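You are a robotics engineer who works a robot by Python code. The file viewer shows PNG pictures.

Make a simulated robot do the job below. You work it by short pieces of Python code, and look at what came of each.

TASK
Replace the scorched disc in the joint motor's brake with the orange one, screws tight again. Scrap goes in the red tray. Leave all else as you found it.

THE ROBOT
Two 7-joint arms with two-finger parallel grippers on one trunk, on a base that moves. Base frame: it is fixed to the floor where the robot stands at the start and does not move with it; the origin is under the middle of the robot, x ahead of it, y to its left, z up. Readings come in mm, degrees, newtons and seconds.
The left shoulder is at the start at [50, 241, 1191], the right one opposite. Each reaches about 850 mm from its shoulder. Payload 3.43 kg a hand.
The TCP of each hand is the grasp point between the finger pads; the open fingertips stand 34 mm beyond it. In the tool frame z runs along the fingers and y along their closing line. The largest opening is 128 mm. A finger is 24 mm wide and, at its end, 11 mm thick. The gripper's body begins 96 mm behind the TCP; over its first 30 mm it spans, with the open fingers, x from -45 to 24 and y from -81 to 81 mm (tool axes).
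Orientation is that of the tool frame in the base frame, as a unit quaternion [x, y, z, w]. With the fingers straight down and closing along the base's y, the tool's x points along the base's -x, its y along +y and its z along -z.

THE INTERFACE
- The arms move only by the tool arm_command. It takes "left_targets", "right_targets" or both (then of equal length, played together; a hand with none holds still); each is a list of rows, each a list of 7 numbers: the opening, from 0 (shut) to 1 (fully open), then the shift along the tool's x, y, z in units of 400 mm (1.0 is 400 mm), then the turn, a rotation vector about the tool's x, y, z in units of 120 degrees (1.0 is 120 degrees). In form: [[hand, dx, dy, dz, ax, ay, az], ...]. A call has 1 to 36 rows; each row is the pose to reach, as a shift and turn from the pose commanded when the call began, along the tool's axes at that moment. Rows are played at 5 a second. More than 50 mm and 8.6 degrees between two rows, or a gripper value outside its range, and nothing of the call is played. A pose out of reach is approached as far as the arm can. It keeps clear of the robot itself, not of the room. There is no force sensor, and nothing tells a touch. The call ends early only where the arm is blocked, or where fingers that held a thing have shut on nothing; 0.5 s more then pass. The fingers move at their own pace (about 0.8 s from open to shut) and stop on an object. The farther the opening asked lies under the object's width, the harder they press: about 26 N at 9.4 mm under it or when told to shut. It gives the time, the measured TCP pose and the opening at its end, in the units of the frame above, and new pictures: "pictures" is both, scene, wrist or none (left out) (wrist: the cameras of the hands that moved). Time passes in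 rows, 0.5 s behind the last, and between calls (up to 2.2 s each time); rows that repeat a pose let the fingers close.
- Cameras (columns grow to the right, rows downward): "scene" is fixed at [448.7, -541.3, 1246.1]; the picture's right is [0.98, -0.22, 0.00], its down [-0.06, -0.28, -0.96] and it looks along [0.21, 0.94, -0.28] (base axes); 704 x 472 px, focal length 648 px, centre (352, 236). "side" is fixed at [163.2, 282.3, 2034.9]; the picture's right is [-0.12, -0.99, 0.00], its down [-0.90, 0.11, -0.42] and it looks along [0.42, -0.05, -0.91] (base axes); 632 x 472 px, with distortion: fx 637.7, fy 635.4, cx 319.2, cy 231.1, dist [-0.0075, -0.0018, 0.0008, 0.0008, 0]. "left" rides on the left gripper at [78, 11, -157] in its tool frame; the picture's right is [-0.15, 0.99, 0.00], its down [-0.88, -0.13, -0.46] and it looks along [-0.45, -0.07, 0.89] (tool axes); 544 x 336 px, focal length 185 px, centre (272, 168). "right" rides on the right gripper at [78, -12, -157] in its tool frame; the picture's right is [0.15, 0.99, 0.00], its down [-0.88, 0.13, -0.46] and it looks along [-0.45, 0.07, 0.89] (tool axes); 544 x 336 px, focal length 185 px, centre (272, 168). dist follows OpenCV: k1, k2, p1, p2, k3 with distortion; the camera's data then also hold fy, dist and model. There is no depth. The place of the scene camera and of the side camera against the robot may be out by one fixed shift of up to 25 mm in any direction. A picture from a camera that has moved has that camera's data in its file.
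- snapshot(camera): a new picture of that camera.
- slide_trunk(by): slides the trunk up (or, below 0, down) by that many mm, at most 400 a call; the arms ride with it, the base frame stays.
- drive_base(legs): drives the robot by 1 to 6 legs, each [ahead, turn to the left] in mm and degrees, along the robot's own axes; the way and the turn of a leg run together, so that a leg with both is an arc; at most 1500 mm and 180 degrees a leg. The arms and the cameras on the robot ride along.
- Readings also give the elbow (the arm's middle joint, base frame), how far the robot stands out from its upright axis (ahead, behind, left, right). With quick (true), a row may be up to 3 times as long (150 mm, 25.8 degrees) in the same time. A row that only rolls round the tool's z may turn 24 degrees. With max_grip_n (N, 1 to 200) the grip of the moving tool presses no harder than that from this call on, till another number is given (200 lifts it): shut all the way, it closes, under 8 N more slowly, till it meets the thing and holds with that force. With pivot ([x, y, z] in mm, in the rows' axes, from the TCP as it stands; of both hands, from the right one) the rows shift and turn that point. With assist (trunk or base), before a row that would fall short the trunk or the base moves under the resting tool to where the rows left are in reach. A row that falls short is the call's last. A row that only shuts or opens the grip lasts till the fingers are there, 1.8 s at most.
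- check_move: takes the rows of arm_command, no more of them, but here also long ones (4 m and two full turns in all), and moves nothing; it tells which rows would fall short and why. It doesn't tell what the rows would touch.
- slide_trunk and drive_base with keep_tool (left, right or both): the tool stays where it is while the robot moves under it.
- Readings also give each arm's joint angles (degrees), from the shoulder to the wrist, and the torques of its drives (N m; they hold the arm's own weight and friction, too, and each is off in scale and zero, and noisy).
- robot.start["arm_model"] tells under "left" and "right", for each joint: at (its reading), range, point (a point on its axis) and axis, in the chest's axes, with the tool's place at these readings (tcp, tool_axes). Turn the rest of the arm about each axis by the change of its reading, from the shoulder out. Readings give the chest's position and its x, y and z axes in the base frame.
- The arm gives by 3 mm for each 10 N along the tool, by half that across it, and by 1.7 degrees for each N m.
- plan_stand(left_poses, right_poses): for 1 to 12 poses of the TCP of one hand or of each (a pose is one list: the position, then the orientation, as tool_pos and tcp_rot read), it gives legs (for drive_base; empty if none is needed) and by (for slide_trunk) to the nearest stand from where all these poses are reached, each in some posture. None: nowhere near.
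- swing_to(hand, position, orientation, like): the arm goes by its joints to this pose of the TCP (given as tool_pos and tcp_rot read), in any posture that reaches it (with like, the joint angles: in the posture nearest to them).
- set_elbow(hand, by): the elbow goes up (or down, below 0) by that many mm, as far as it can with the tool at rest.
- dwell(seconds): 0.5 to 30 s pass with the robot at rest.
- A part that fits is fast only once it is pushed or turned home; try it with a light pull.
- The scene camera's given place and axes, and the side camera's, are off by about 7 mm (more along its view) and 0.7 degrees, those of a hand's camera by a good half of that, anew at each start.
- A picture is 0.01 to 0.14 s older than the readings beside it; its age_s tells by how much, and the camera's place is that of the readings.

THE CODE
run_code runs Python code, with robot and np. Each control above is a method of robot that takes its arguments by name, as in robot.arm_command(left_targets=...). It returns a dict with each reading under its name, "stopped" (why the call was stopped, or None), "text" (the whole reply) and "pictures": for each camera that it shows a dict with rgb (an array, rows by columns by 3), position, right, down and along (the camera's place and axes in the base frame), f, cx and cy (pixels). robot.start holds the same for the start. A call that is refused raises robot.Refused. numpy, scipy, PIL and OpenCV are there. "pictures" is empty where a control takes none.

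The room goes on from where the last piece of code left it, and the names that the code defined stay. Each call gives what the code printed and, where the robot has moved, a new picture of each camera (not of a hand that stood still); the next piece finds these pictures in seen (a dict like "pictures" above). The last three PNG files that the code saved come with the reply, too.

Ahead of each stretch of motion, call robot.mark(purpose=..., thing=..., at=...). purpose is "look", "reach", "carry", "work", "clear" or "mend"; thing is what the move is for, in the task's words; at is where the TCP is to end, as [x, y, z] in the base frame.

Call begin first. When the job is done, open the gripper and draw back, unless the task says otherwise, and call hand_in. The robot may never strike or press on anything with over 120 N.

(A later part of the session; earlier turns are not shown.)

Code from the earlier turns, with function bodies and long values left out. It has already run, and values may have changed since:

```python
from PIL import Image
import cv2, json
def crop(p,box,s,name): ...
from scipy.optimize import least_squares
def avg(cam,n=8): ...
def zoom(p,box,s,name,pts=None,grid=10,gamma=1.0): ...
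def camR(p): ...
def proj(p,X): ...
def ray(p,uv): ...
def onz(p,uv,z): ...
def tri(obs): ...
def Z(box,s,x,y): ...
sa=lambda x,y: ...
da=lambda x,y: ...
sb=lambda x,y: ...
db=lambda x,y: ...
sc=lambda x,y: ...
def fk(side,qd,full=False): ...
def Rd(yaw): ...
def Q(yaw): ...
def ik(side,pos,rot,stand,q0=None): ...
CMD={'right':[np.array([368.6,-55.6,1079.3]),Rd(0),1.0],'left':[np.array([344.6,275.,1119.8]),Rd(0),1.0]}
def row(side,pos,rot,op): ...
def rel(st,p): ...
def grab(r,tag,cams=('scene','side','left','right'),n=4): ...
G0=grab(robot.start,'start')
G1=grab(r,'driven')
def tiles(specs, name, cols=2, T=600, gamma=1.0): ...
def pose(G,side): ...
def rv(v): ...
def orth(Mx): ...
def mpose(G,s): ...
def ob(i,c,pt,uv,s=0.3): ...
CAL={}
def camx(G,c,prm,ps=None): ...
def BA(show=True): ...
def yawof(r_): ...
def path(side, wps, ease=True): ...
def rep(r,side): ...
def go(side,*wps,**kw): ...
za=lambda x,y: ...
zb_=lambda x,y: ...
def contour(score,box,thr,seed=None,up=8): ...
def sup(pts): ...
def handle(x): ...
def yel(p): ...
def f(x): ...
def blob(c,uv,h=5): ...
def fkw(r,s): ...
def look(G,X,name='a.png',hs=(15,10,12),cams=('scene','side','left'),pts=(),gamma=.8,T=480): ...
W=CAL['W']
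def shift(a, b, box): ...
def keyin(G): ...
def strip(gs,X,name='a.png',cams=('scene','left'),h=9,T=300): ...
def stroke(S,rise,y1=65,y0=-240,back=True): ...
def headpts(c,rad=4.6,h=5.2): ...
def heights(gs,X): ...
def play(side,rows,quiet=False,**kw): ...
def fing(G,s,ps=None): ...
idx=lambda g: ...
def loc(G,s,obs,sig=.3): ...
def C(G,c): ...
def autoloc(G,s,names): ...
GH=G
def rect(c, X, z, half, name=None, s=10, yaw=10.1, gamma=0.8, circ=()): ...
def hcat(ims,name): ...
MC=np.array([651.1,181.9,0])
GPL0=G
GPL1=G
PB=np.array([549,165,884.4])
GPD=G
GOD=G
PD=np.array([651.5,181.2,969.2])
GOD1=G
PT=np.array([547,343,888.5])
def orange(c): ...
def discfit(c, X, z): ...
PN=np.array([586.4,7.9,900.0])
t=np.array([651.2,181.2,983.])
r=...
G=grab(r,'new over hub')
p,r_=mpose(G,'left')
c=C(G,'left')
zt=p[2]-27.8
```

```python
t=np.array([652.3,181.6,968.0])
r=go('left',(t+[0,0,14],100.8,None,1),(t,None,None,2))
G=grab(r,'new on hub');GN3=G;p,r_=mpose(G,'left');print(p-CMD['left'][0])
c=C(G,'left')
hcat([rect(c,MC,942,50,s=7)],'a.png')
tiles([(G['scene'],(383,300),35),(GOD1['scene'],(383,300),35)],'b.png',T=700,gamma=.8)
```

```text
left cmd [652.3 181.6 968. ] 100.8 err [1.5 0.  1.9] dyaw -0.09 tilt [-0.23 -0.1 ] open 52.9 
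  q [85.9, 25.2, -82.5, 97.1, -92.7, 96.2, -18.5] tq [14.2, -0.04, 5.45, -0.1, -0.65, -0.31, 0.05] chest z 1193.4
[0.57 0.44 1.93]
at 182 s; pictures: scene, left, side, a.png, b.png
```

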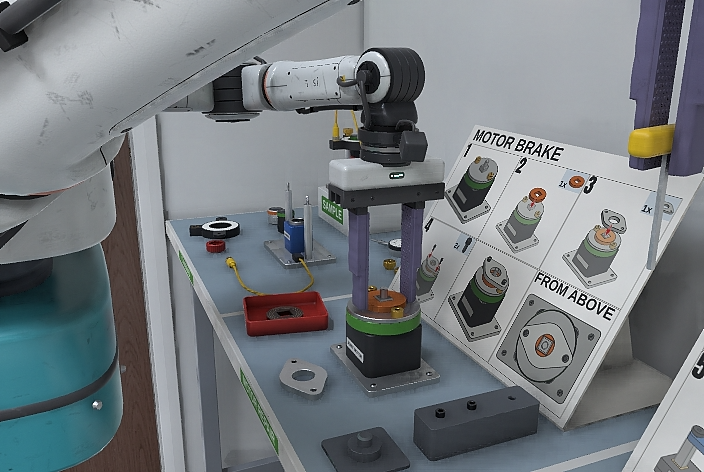

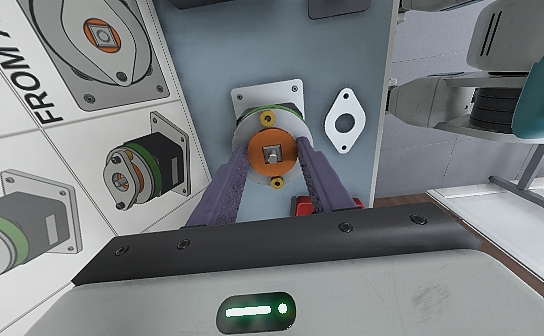

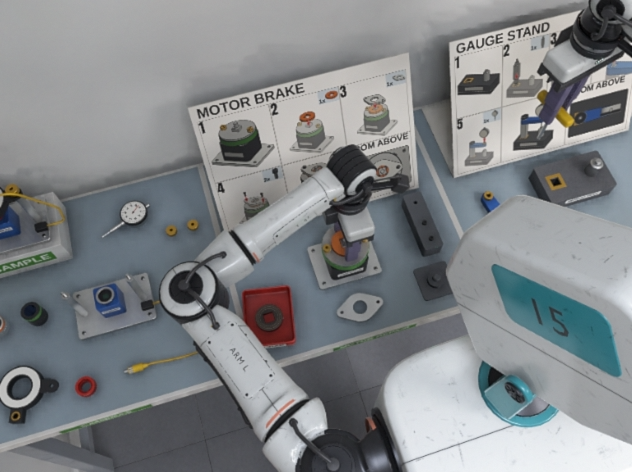

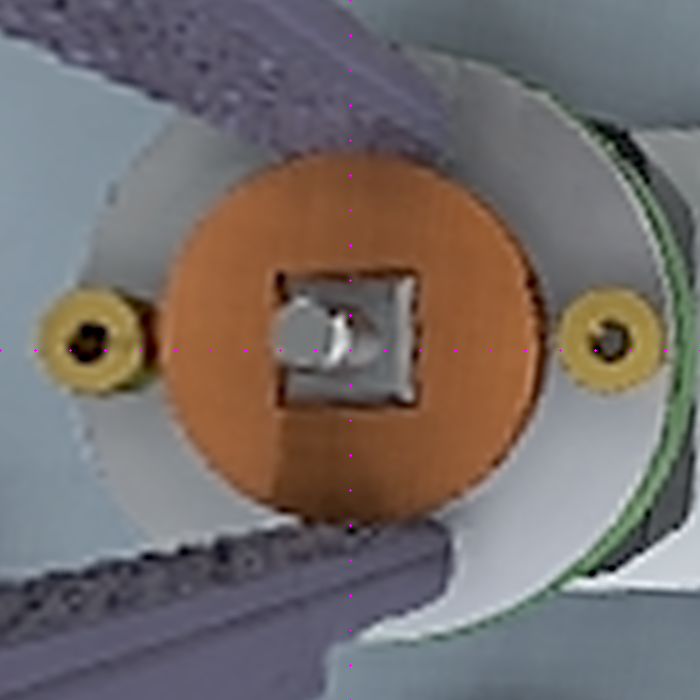

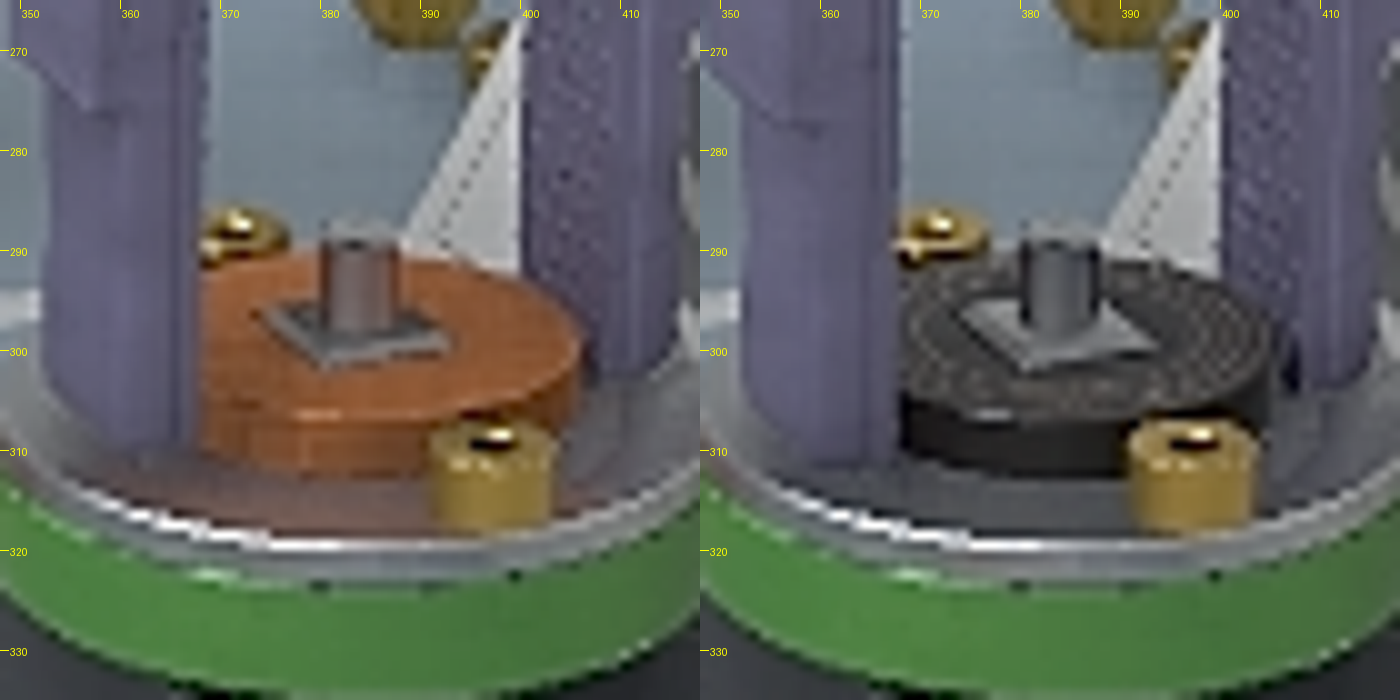

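```python
robot.mark(purpose='clear',thing='orange disc',at=[650,181,1000])
r=go('left',(t,None,72,3),(t+[0,0,14],None,None,14),([648,181,1000],None,None,20),quiet=True)
robot.mark(purpose='reach',thing='brake plate',at=PB.tolist())
r=go('left',([625,176,1010],100.1,None,28),([570,168,1003],None,None,30),([550,165,975],None,None,34),(PB+[0,0,26],None,None,26),(PB+[0,0,13],None,None,7))
G=grab(r,'over plate2');p,r_=mpose(G,'left');print(p-CMD['left'][0]);c=C(G,'left')
def holes(c,X,z):
    hs=[onz(c,blob(c,proj(c,np.r_[X[:2],z]+sg*37*np.array([-.175,.984,0])),6),z) for sg in(1,-1)]
    d=hs[0]-hs[1];return (hs[0]+hs[1])/2,np.degrees(np.arctan2(d[1],d[0])),np.linalg.norm(d)
print(holes(c,p,858),p,yawof(r_))
for g,z in((GPL0,949.7),(GPL1,949.7),(GPD,858)):
    pp,rr=mpose(g,'left');print(holes(C(g,'left'),pp,z),pp,yawof(rr))
```

```text
left cmd [549.  165.  897.4] 100.1 err [-0.8 -0.9 -2.5] dyaw 0.13 tilt [-0.07 -0.09] open 72.0 
  q [77.1, 30.4, -88.6, 119.4, -102.1, 90.9, -1.7] tq [13.1, -0.06, 6.02, 1.58, -0.02, -0.03, 0.01] chest z 1193.3
[-0.72 -0.45 -2.05]
(array([547.35, 164.55, 858.  ]), np.float64(100.24296256772907), np.float64(74.64571325117693)) [548.28 164.55 895.35] 100.2176306530959
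(array([651.59, 180.44, 949.7 ]), np.float64(100.1352619276849), np.float64(74.51004216642386)) [649.93 182.01 990.1 ] 99.96205926880066
(array([650.61, 181.33, 949.7 ]), np.float64(100.12908330675332), np.float64(74.64956891432935)) [650.9  179.94 977.32] 99.942319101673
(array([546.81, 165.33, 858.  ]), np.float64(100.1994402649271), np.float64(74.06409442225605)) [547.12 164.32 884.46] 99.85257490662927
at 186 s; pictures: scene, left, side
```

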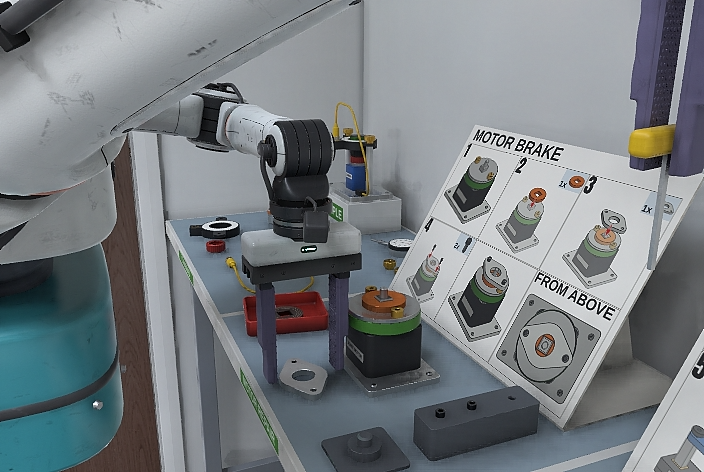

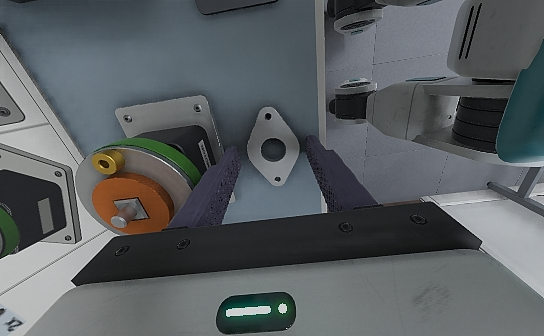

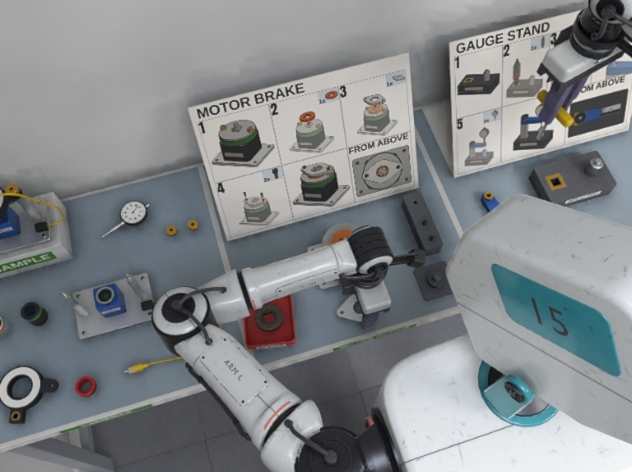

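```python
P2=np.array([548.5,164.6,885.8])
r=go('left',(P2,None,None,4),(P2,None,0,4));G=grab(r,'plate regrip')
assert 55<r['left_opening']<60
t=np.array([651.8,181.2,980.3])
robot.mark(purpose='carry',thing='brake plate onto the motor',at=[651.8,181.2,976.4])
r=go('left',(P2+[0,0,8],None,None,8),([550,165,975],None,None,30),([570,168,1003],None,None,35),([630,177,1010],None,None,31),(t+[-1,0,22],None,None,24),(t+[0,0,8],None,None,14),(t,None,None,4))
G=grab(r,'plate hover');GPH=G;p,r_=mpose(G,'left');print(p-CMD['left'][0])
def cmp(G,G_,name='a.png'):
    return tiles([(G['scene'],(383,297),28),(G_['scene'],(383,297),28),(G['left'],(270,135),60),(G_['left'],(270,135),60)],name,T=672,gamma=.9)
cmp(G,GPL1)
print(holes(C(G,'left'),p,p[2]-27.4),p)
```

```text
left cmd [548.5 164.6 885.8] 100.1 err [ 0.2 -0.9 -1. ] dyaw 0.13 tilt [-0.07 -0.09] open 56.9 
  q [75.9, 30.3, -89.6, 118.9, -103.8, 89.9, -2.0] tq [12.66, -0.49, 5.86, 1.37, 0.0, 0.02, 0.03] chest z 1193.8
left cmd [651.8 181.2 980.3] 100.1 err [-1.   0.1 -0.7] dyaw 0.13 tilt [-0.07 -0.09] open 56.9 
  q [86.9, 25.2, -81.7, 97.4, -91.8, 97.2, -18.7] tq [15.16, -0.52, 6.76, 0.64, -0.04, -0.05, 0.03] chest z 1190.9
[-0.45 -0.03 -1.27]
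(array([651.12, 181.94, 951.63]), np.float64(99.9939477295817), np.float64(74.43128013206777)) [651.35 181.17 979.03]
at 190 s; pictures: scene, left, side, a.png
```

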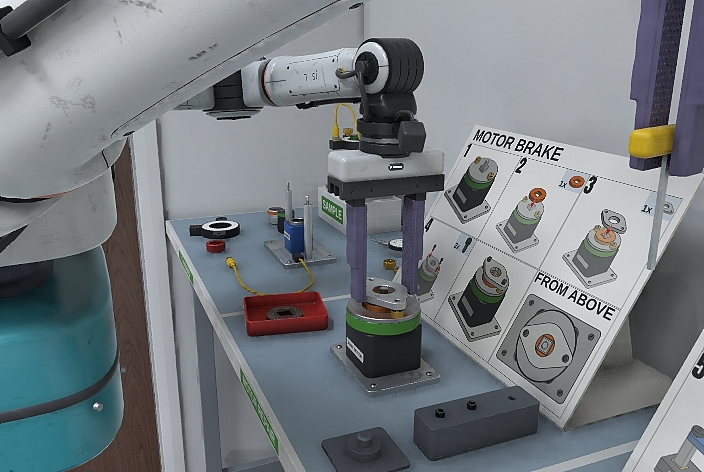

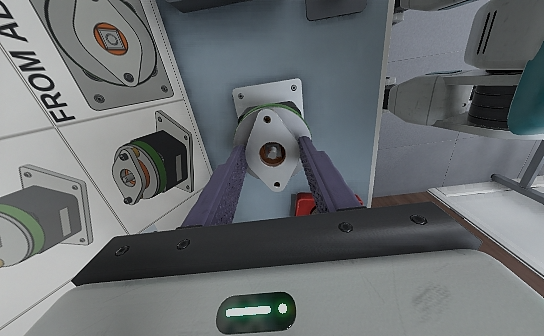

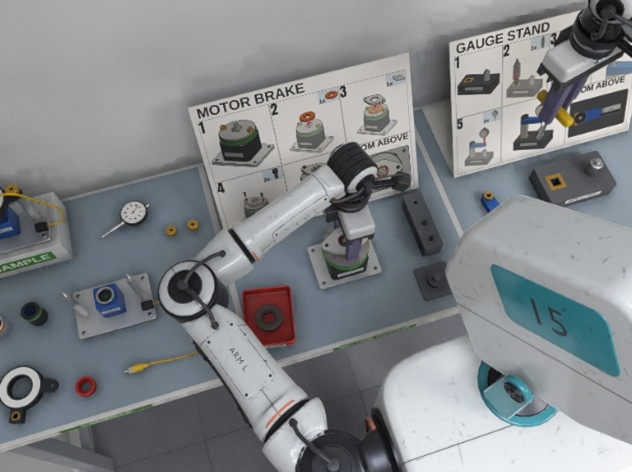

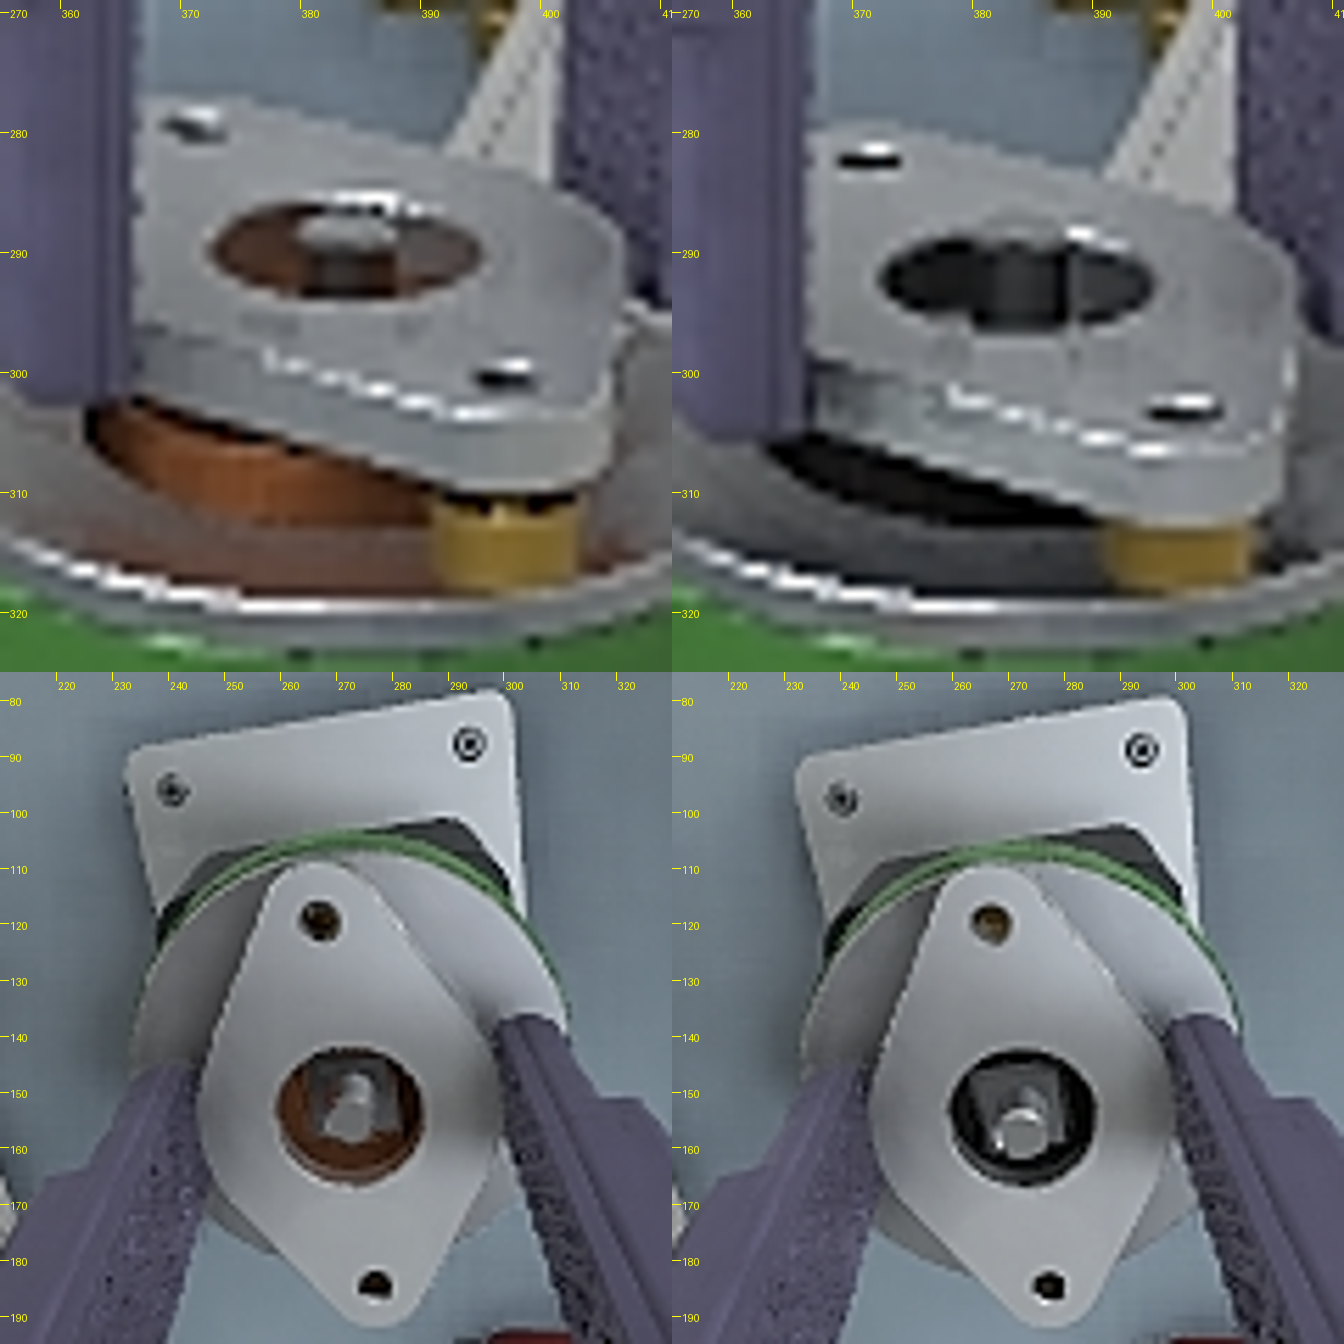

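```python
print('finger',shift(GPL1['scene'],GPH['scene'],(345,250,368,280)),'plate',shift(GPL1['scene'],GPH['scene'],(385,299,404,309)),'orig->gripped',shift(GPL0['scene'],GPL1['scene'],(385,299,404,309)))
def platepos(g,ztcp,zp):
    p0,r0=mpose(g,'left');p0=np.r_[p0[:2],ztcp];c=camx(g,'left',CAL,(p0,r0))
    e=np.array([onz(c,blob(c,proj(c,W[n]),4),W[n][2])-W[n] for n in('bFR','bBR')])
    m,a,d=holes(c,p0,zp);return m-e.mean(0),a,d,e[0]-e[1]
print(platepos(GPL0,990.5,949.7));print(platepos(GPL1,977.2,949.7));print(platepos(GPH,980.6,953.0))
```

```text
finger [-0.1 -3. ] plate [-0.4 -3. ] orig->gripped [0.2 0. ]
(array([650.56, 181.25, 949.7 ]), np.float64(100.13526192768495), np.float64(74.6642703324434), array([ 0.22,  0.06, -0.  ]))
(array([650.65, 181.03, 949.7 ]), np.float64(100.12908330675337), np.float64(74.60121772252153), array([ 0.23, -0.67,  0.  ]))
(array([650.8 , 182.49, 953.  ]), np.float64(99.9939477295816), np.float64(74.51352302005085), array([-0.08, -0.34,  0.  ]))
at 190 s; pictures: none, as the robot has not moved
```

```python
t=np.array([651.8,180.05,976.5])
r=go('left',(t+[0,0,3],None,None,.8),(t,None,None,1))
G=grab(r,'plate set');GPS=G
print('finger',shift(GPL1['scene'],G['scene'],(345,250,368,280)),'plate vs orig',shift(GPL0['scene'],G['scene'],(385,299,404,309)),shift(GPL0['scene'],G['scene'],(367,278,390,297)))
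print(platepos(G,977.2,949.7));cmp(G,GPL1)
```

```text
left cmd [651.8  180.05 976.5 ] 100.1 err [ 0.    2.35 -0.1 ] dyaw 0.13 tilt [-0.07 -0.09] open 56.9 
  q [86.6, 25.0, -81.9, 97.1, -92.1, 96.9, -18.8] tq [13.71, -1.08, 5.78, 0.41, 0.01, -0.2, 0.04] chest z 1190.9
finger [ 0.8 -0.2] plate vs orig [1.2 0. ] [ 0.9 -0.2]
(array([651.84, 181.64, 949.7 ]), np.float64(100.11521146181887), np.float64(74.54898094857131), array([ 0.12, -0.1 ,  0.  ]))
at 191 s; pictures: scene, side, a.png
```

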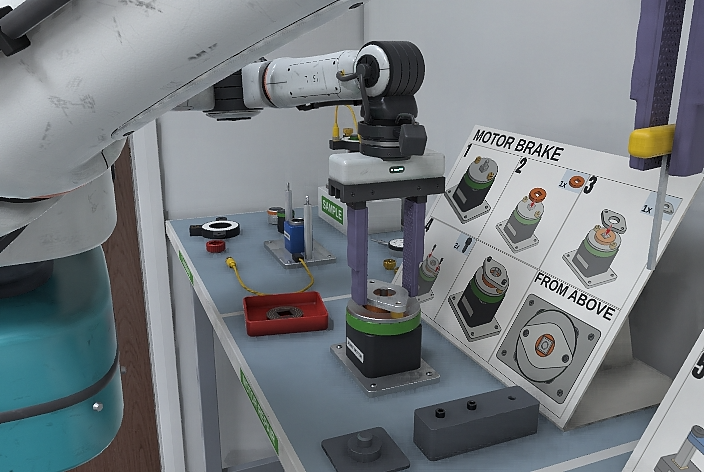

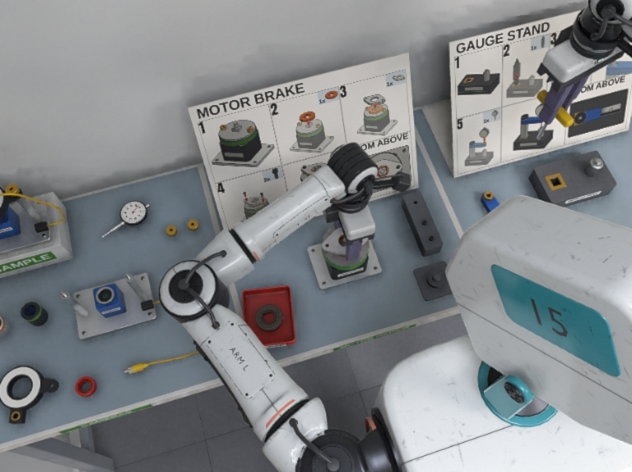

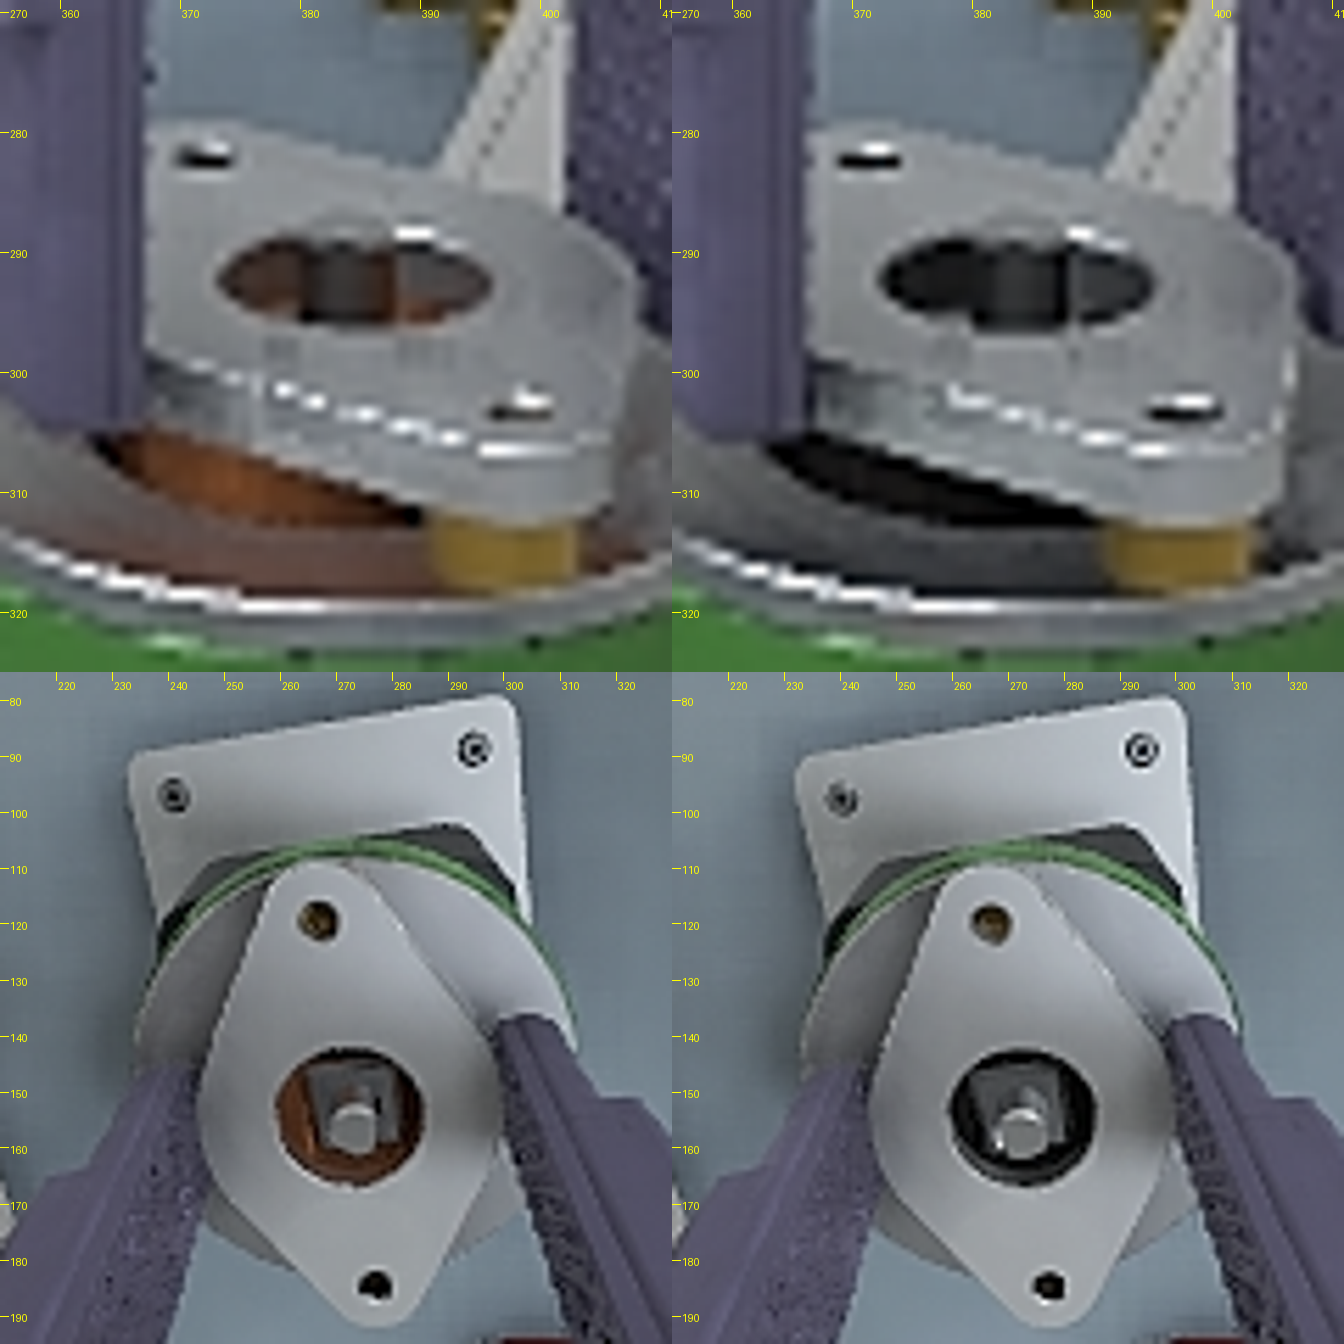

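```python
t=t+[-1.3,-0.35,0.5]
r=go('left',(t,None,None,.8))
G=grab(r,'plate set2');GPS=G
print('plate vs orig',shift(GPL0['scene'],G['scene'],(385,299,404,309)),shift(GPL0['scene'],G['scene'],(367,278,390,297)))
print(platepos(G,977.2,949.7));cmp(G,GPL1)
```

```text
left cmd [650.5 179.7 977. ] 100.1 err [ 0.  -0.2 -0.5] dyaw 0.13 tilt [ 0.01 -0.16] open 56.9 
  q [86.6, 25.0, -81.8, 97.6, -92.2, 97.0, -18.3] tq [14.07, -0.8, 5.63, 0.77, 0.22, 0.01, 0.03] chest z 1190.9
plate vs orig [0.  0.1] [0.3 0. ]
(array([650.75, 180.35, 949.7 ]), np.float64(99.97564712050139), np.float64(74.66562865853403), array([-0.07, -0.63,  0.  ]))
at 192 s; pictures: scene, side, a.png
```

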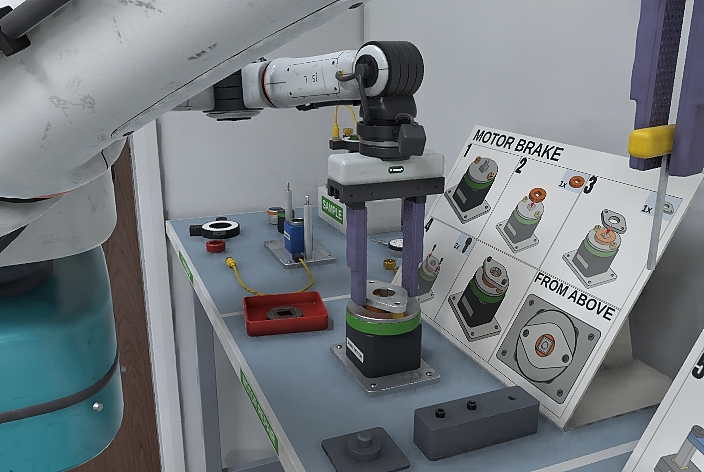

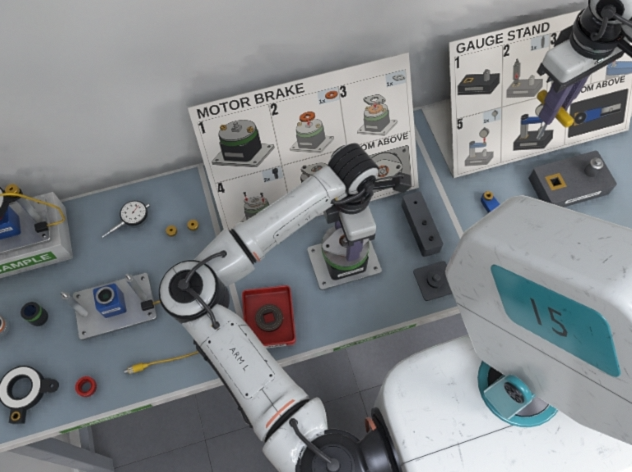

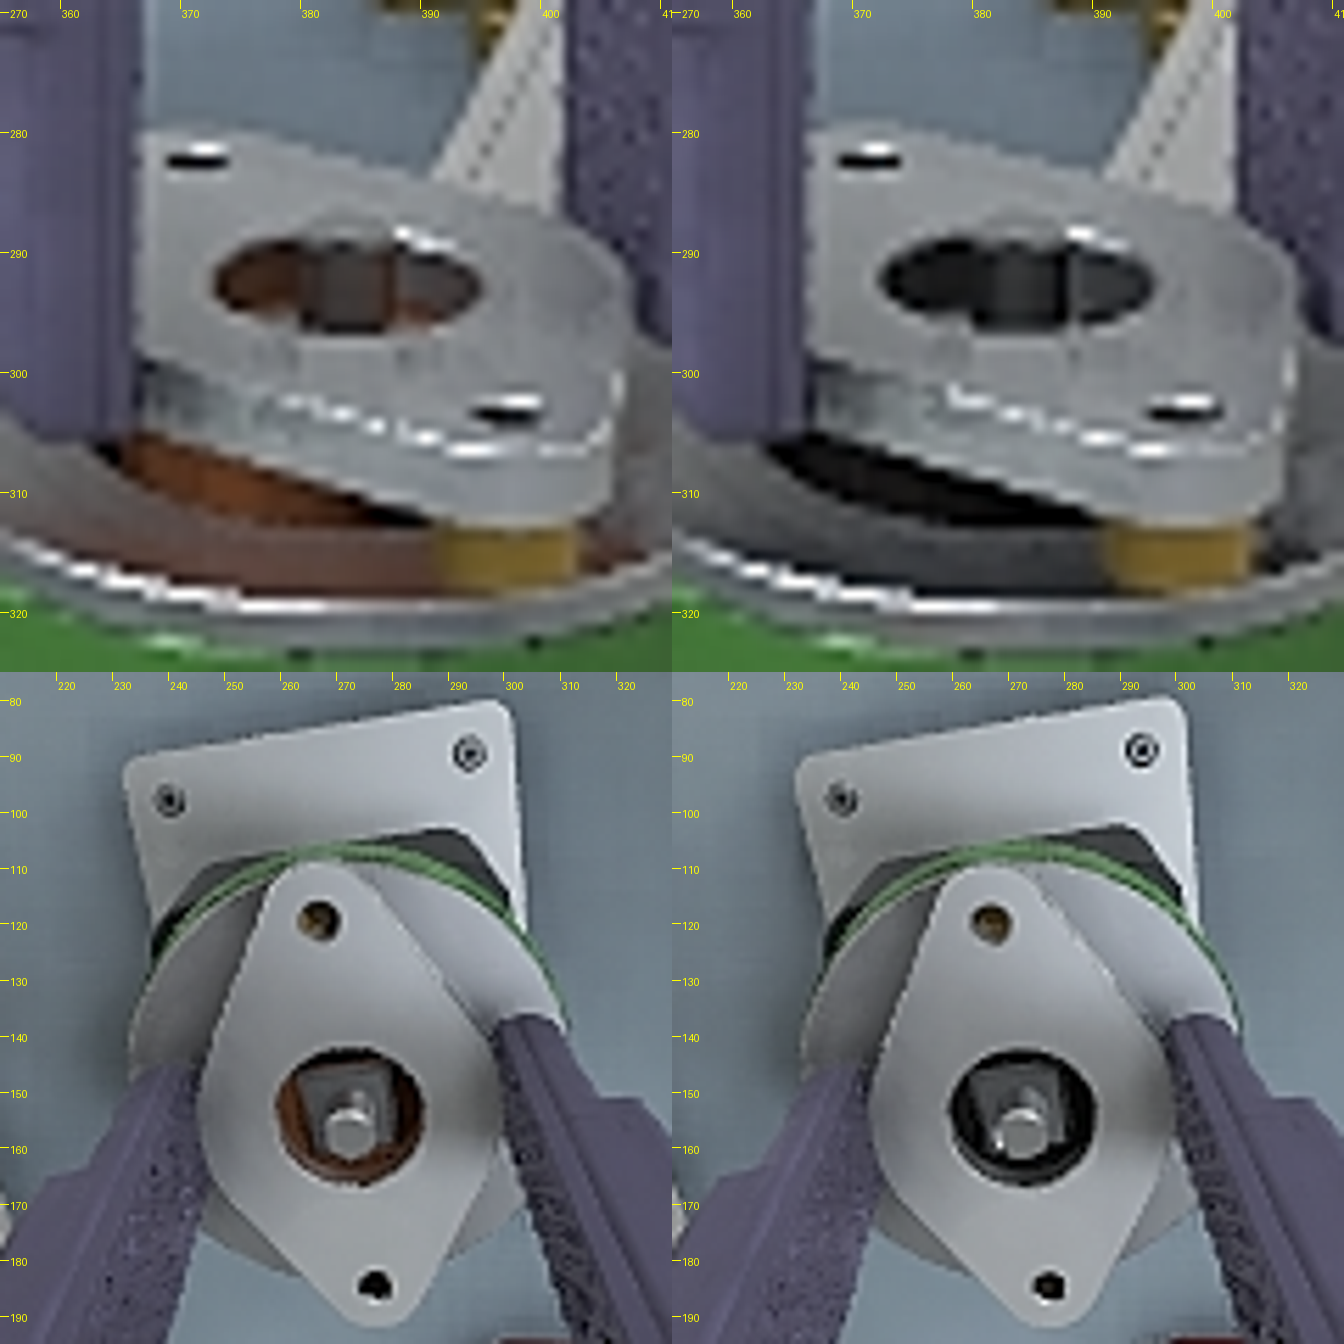

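```python
def basecam(g,ztcp):
    p0,r0=mpose(g,'left');p0=np.r_[p0[:2],ztcp];c=camx(g,'left',CAL,(p0,r0))
    e=np.array([onz(c,blob(c,proj(c,W[n]),4),W[n][2])-W[n] for n in('bFR','bBR')]).mean(0)
    return camx(g,'left',CAL,(p0-e,r0))
ims=[]
for g,zt_,z in((GOD1,968.8,941.8),(GN3,970,941.8),(GOD,980.3,941.8),(GPS,977.2,949.7)):
    c=basecam(g,zt_);a=rect(c,W['scrL'],z,12,s=14);b=rect(c,W['scrR'],z,12,s=14)
    I=Image.new('RGB',(a.width,2*a.height));I.paste(a,(0,0));I.paste(b,(0,a.height));ims.append(I)
hcat(ims,'a.png')
print(shift(GPL1['left'],GPS['left'],(228,76,306,102)),shift(GPL1['left'],GPS['left'],(260,113,275,126)),shift(GPL1['left'],GPS['left'],(270,178,284,190)))
```

```text
[-0.1  0.6] [ 0.2 -0.6] [-0.3 -0.2]
at 192 s; pictures: a.png
```

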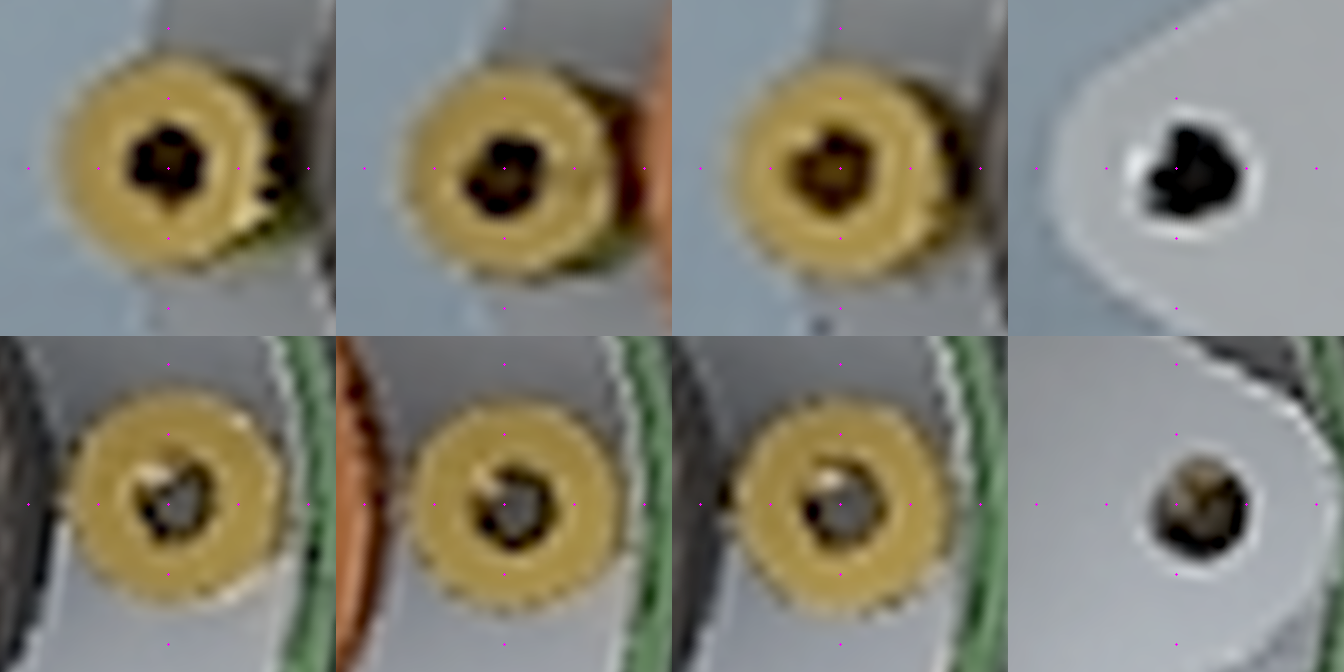

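```python
t=t+[-0.2,1.1,0]
r=go('left',(t,None,None,.6))
G=grab(r,'plate set3');GPS=G
print('plate vs orig',shift(GPL0['scene'],G['scene'],(385,299,404,309)),shift(GPL0['scene'],G['scene'],(367,278,390,297)))
print(platepos(G,977.2,949.7))
def col(c,z):
    a=rect(c,W['scrL'],z,12,s=14);b=rect(c,W['scrR'],z,12,s=14)
    I=Image.new('RGB',(a.width,2*a.height));I.paste(a,(0,0));I.paste(b,(0,a.height));return I
hcat(ims[:3]+[col(basecam(G,977.2),949.7)],'a.png')
```

```text
left cmd [650.3 180.8 977. ] 100.1 err [-0.4  0.5  0.3] dyaw 0.13 tilt [-0.07 -0.09] open 56.9 
  q [86.6, 25.3, -81.8, 97.8, -92.0, 97.0, -18.4] tq [14.72, -0.31, 6.24, 0.25, -0.02, 0.14, 0.01] chest z 1190.8
plate vs orig [-1.1  0. ] [-0.4  0.1]
(array([649.57, 180.69, 949.7 ]), np.float64(99.99825325633476), np.float64(74.660071608555), array([-0.27, -0.99,  0.  ]))
at 193 s; pictures: scene, side, a.png
```

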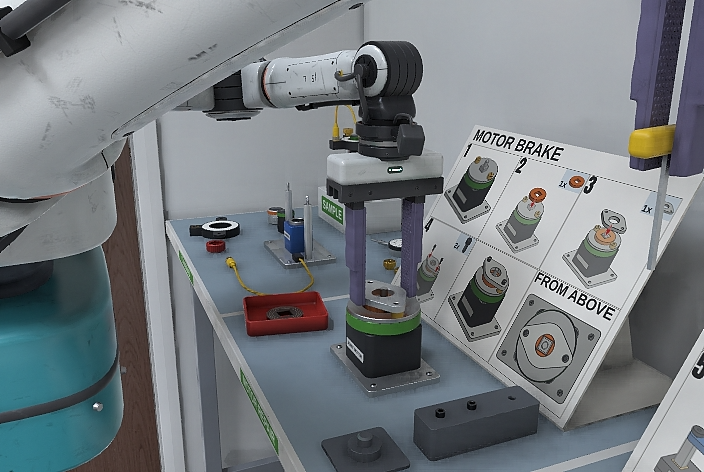

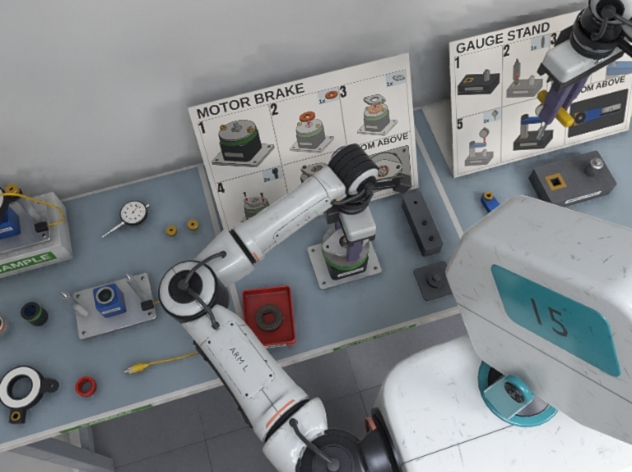

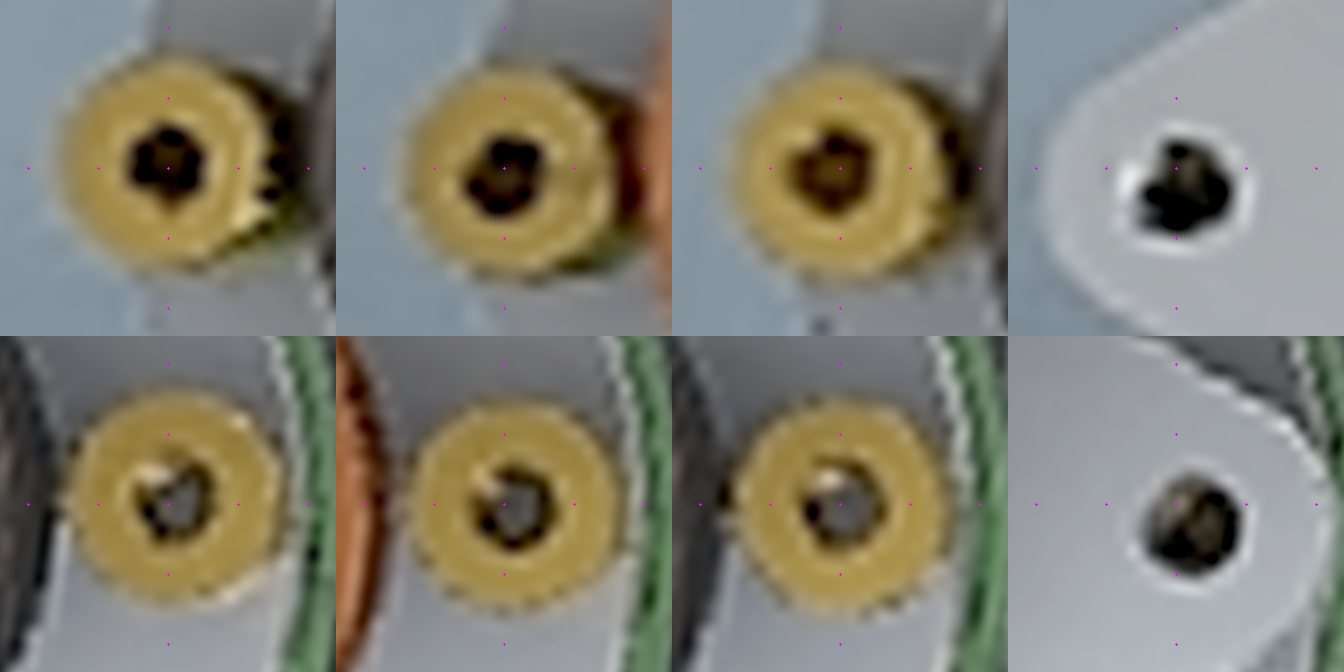

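```python
t=np.array([651.2,181.0,977.0])
r=go('left',(t,None,None,.5))
G=grab(r,'plate set4');GPS=G
print('plate vs orig',shift(GPL0['scene'],G['scene'],(385,299,404,309)),shift(GPL0['scene'],G['scene'],(367,278,390,297)))
print(platepos(G,977.2,949.7))
hcat(ims[:3]+[col(basecam(G,977.2),949.7)],'a.png')
```

```text
left cmd [651.2 181.  977. ] 100.1 err [-0.4  1.1 -0.7] dyaw 0.13 tilt [-0.15 -0.18] open 56.9 
  q [86.6, 25.3, -81.8, 97.5, -92.0, 97.0, -18.7] tq [15.54, -0.39, 6.6, 0.05, -0.03, 0.06, -0.02] chest z 1190.9
plate vs orig [-0.5 -0.2] [-0.2 -0.2]
(array([649.87, 181.76, 949.7 ]), np.float64(100.14201958520569), np.float64(74.69300831699744), array([-0.25, -0.37,  0.  ]))
at 193 s; pictures: scene, side, a.png
```

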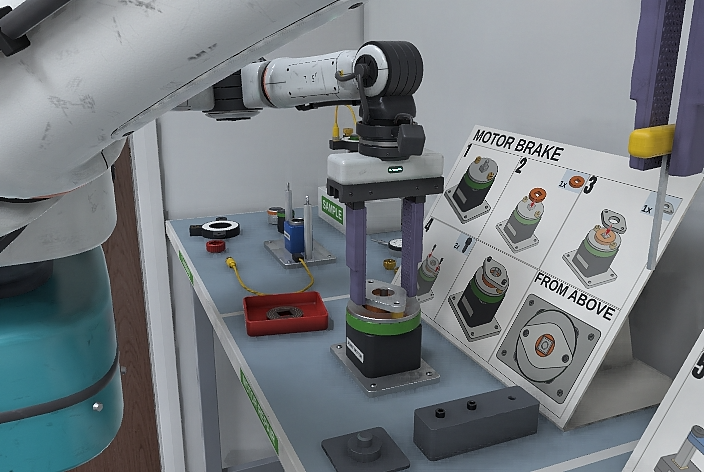

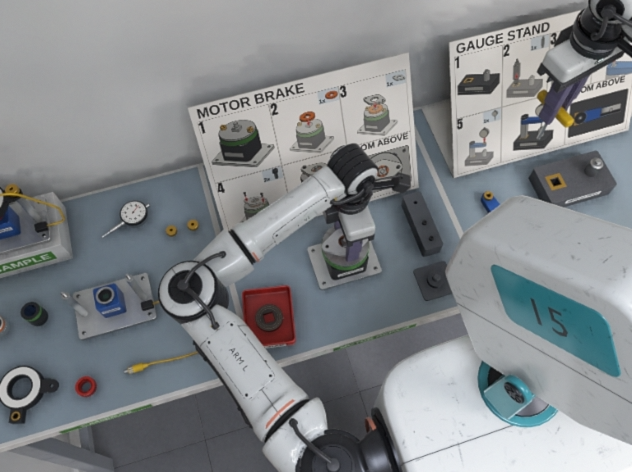

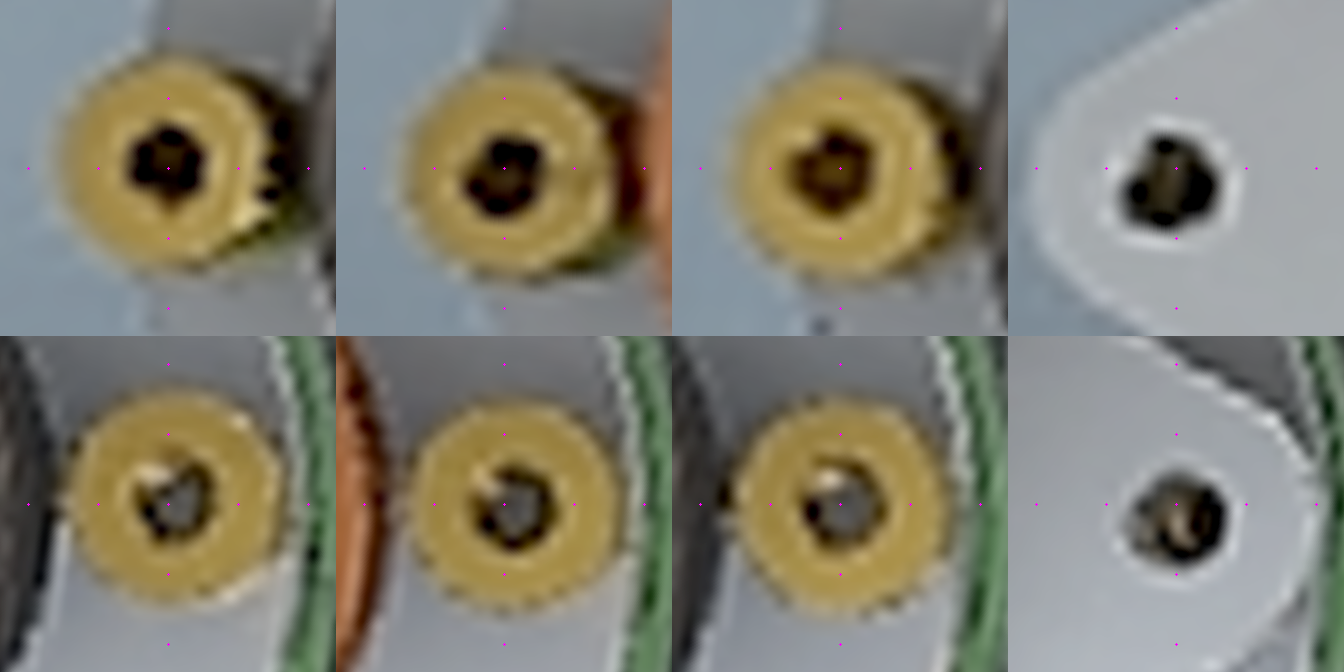

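```python
t=np.array([651.8,180.8,976.8])
r=go('left',(t,None,None,.7))
G=grab(r,'plate set5');GPS=G
print('plate vs orig',shift(GPL0['scene'],G['scene'],(385,299,404,309)),shift(GPL0['scene'],G['scene'],(367,278,390,297)))
print(platepos(G,977.2,949.7))
hcat(ims[:3]+[col(basecam(G,977.2),949.7)],'a.png')
```

```text
left cmd [651.8 180.8 976.8] 100.1 err [ 0.1  0.1 -0.6] dyaw 0.13 tilt [-0.07 -0.09] open 56.9 
  q [86.6, 25.2, -81.8, 97.2, -92.1, 97.0, -18.8] tq [15.44, -0.56, 6.5, 0.18, -0.08, -0.08, -0.01] chest z 1190.9
plate vs orig [ 0.7 -0.1] [ 0.5 -0.3]
(array([651.13, 182.25, 949.7 ]), np.float64(100.15393934293328), np.float64(74.70900819299773), array([-0.01, -0.77,  0.  ]))
at 194 s; pictures: scene, side, a.png
```

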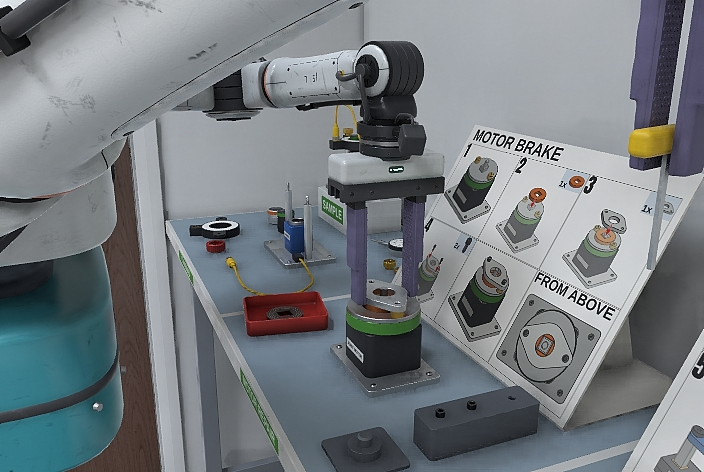

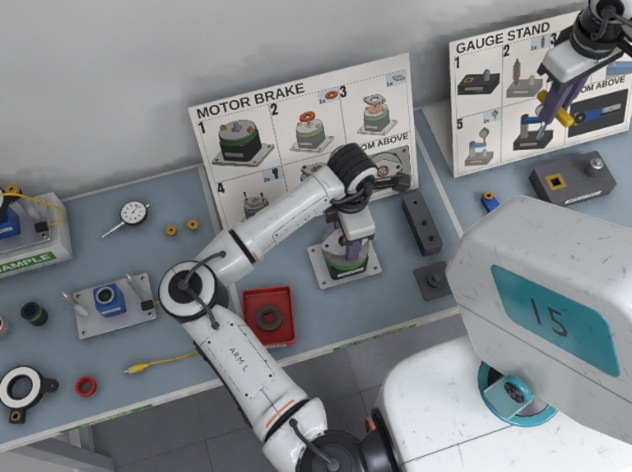

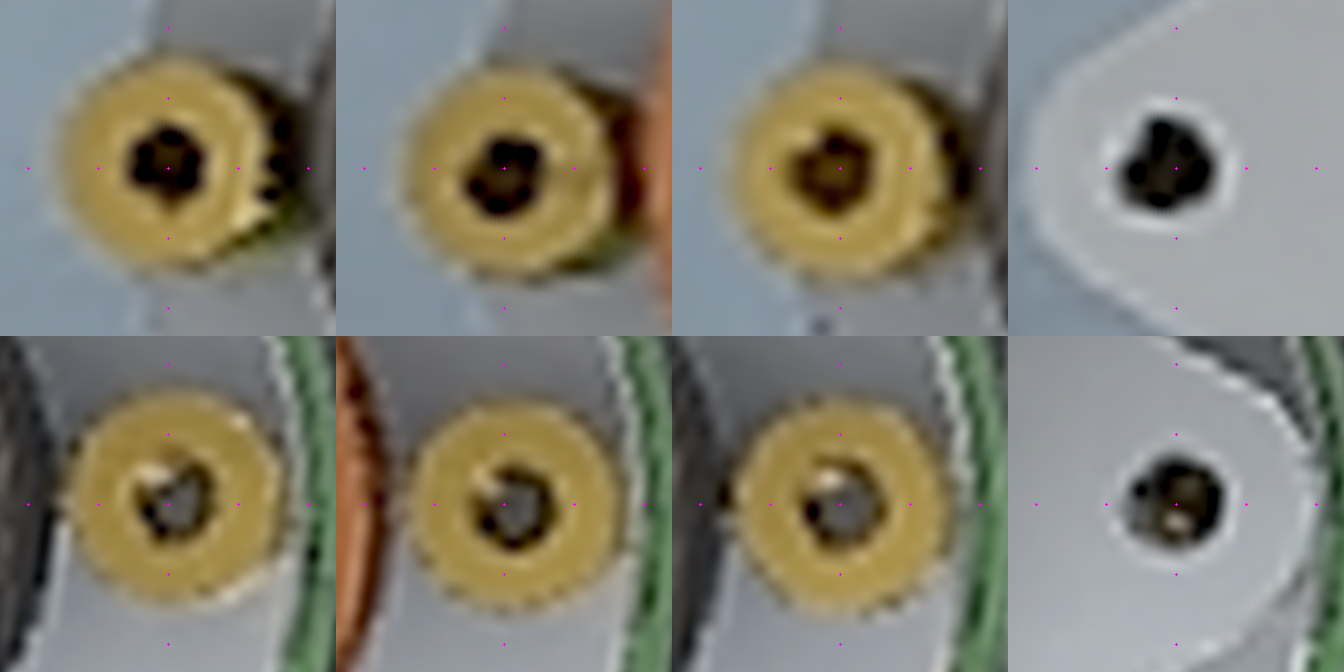

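```python
t=np.array([651.6,180.4,976.3])
r=go('left',(t,None,None,.8))
G=grab(r,'plate set6');GPS=G
print('plate vs orig',shift(GPL0['scene'],G['scene'],(385,299,404,309)),shift(GPL0['scene'],G['scene'],(367,278,390,297)))
print(platepos(G,977.2,949.7))
hcat(ims[:3]+[col(basecam(G,977.2),949.7)],'a.png')
```

```text
left cmd [651.6 180.4 976.3] 100.1 err [-0.2  0.5  0. ] dyaw 0.13 tilt [ 0.01 -0.16] open 56.9 
  q [86.6, 25.3, -81.8, 97.5, -92.2, 96.9, -18.6] tq [13.89, 0.24, 5.82, 0.56, 0.14, 0.04, 0.01] chest z 1190.9
plate vs orig [ 0.8 -0.1] [ 0.6 -0.3]
(array([651.35, 182.02, 949.7 ]), np.float64(100.05137296193122), np.float64(74.57096385641672), array([-0.08, -1.03,  0.  ]))
at 194 s; pictures: scene, side, a.png
```

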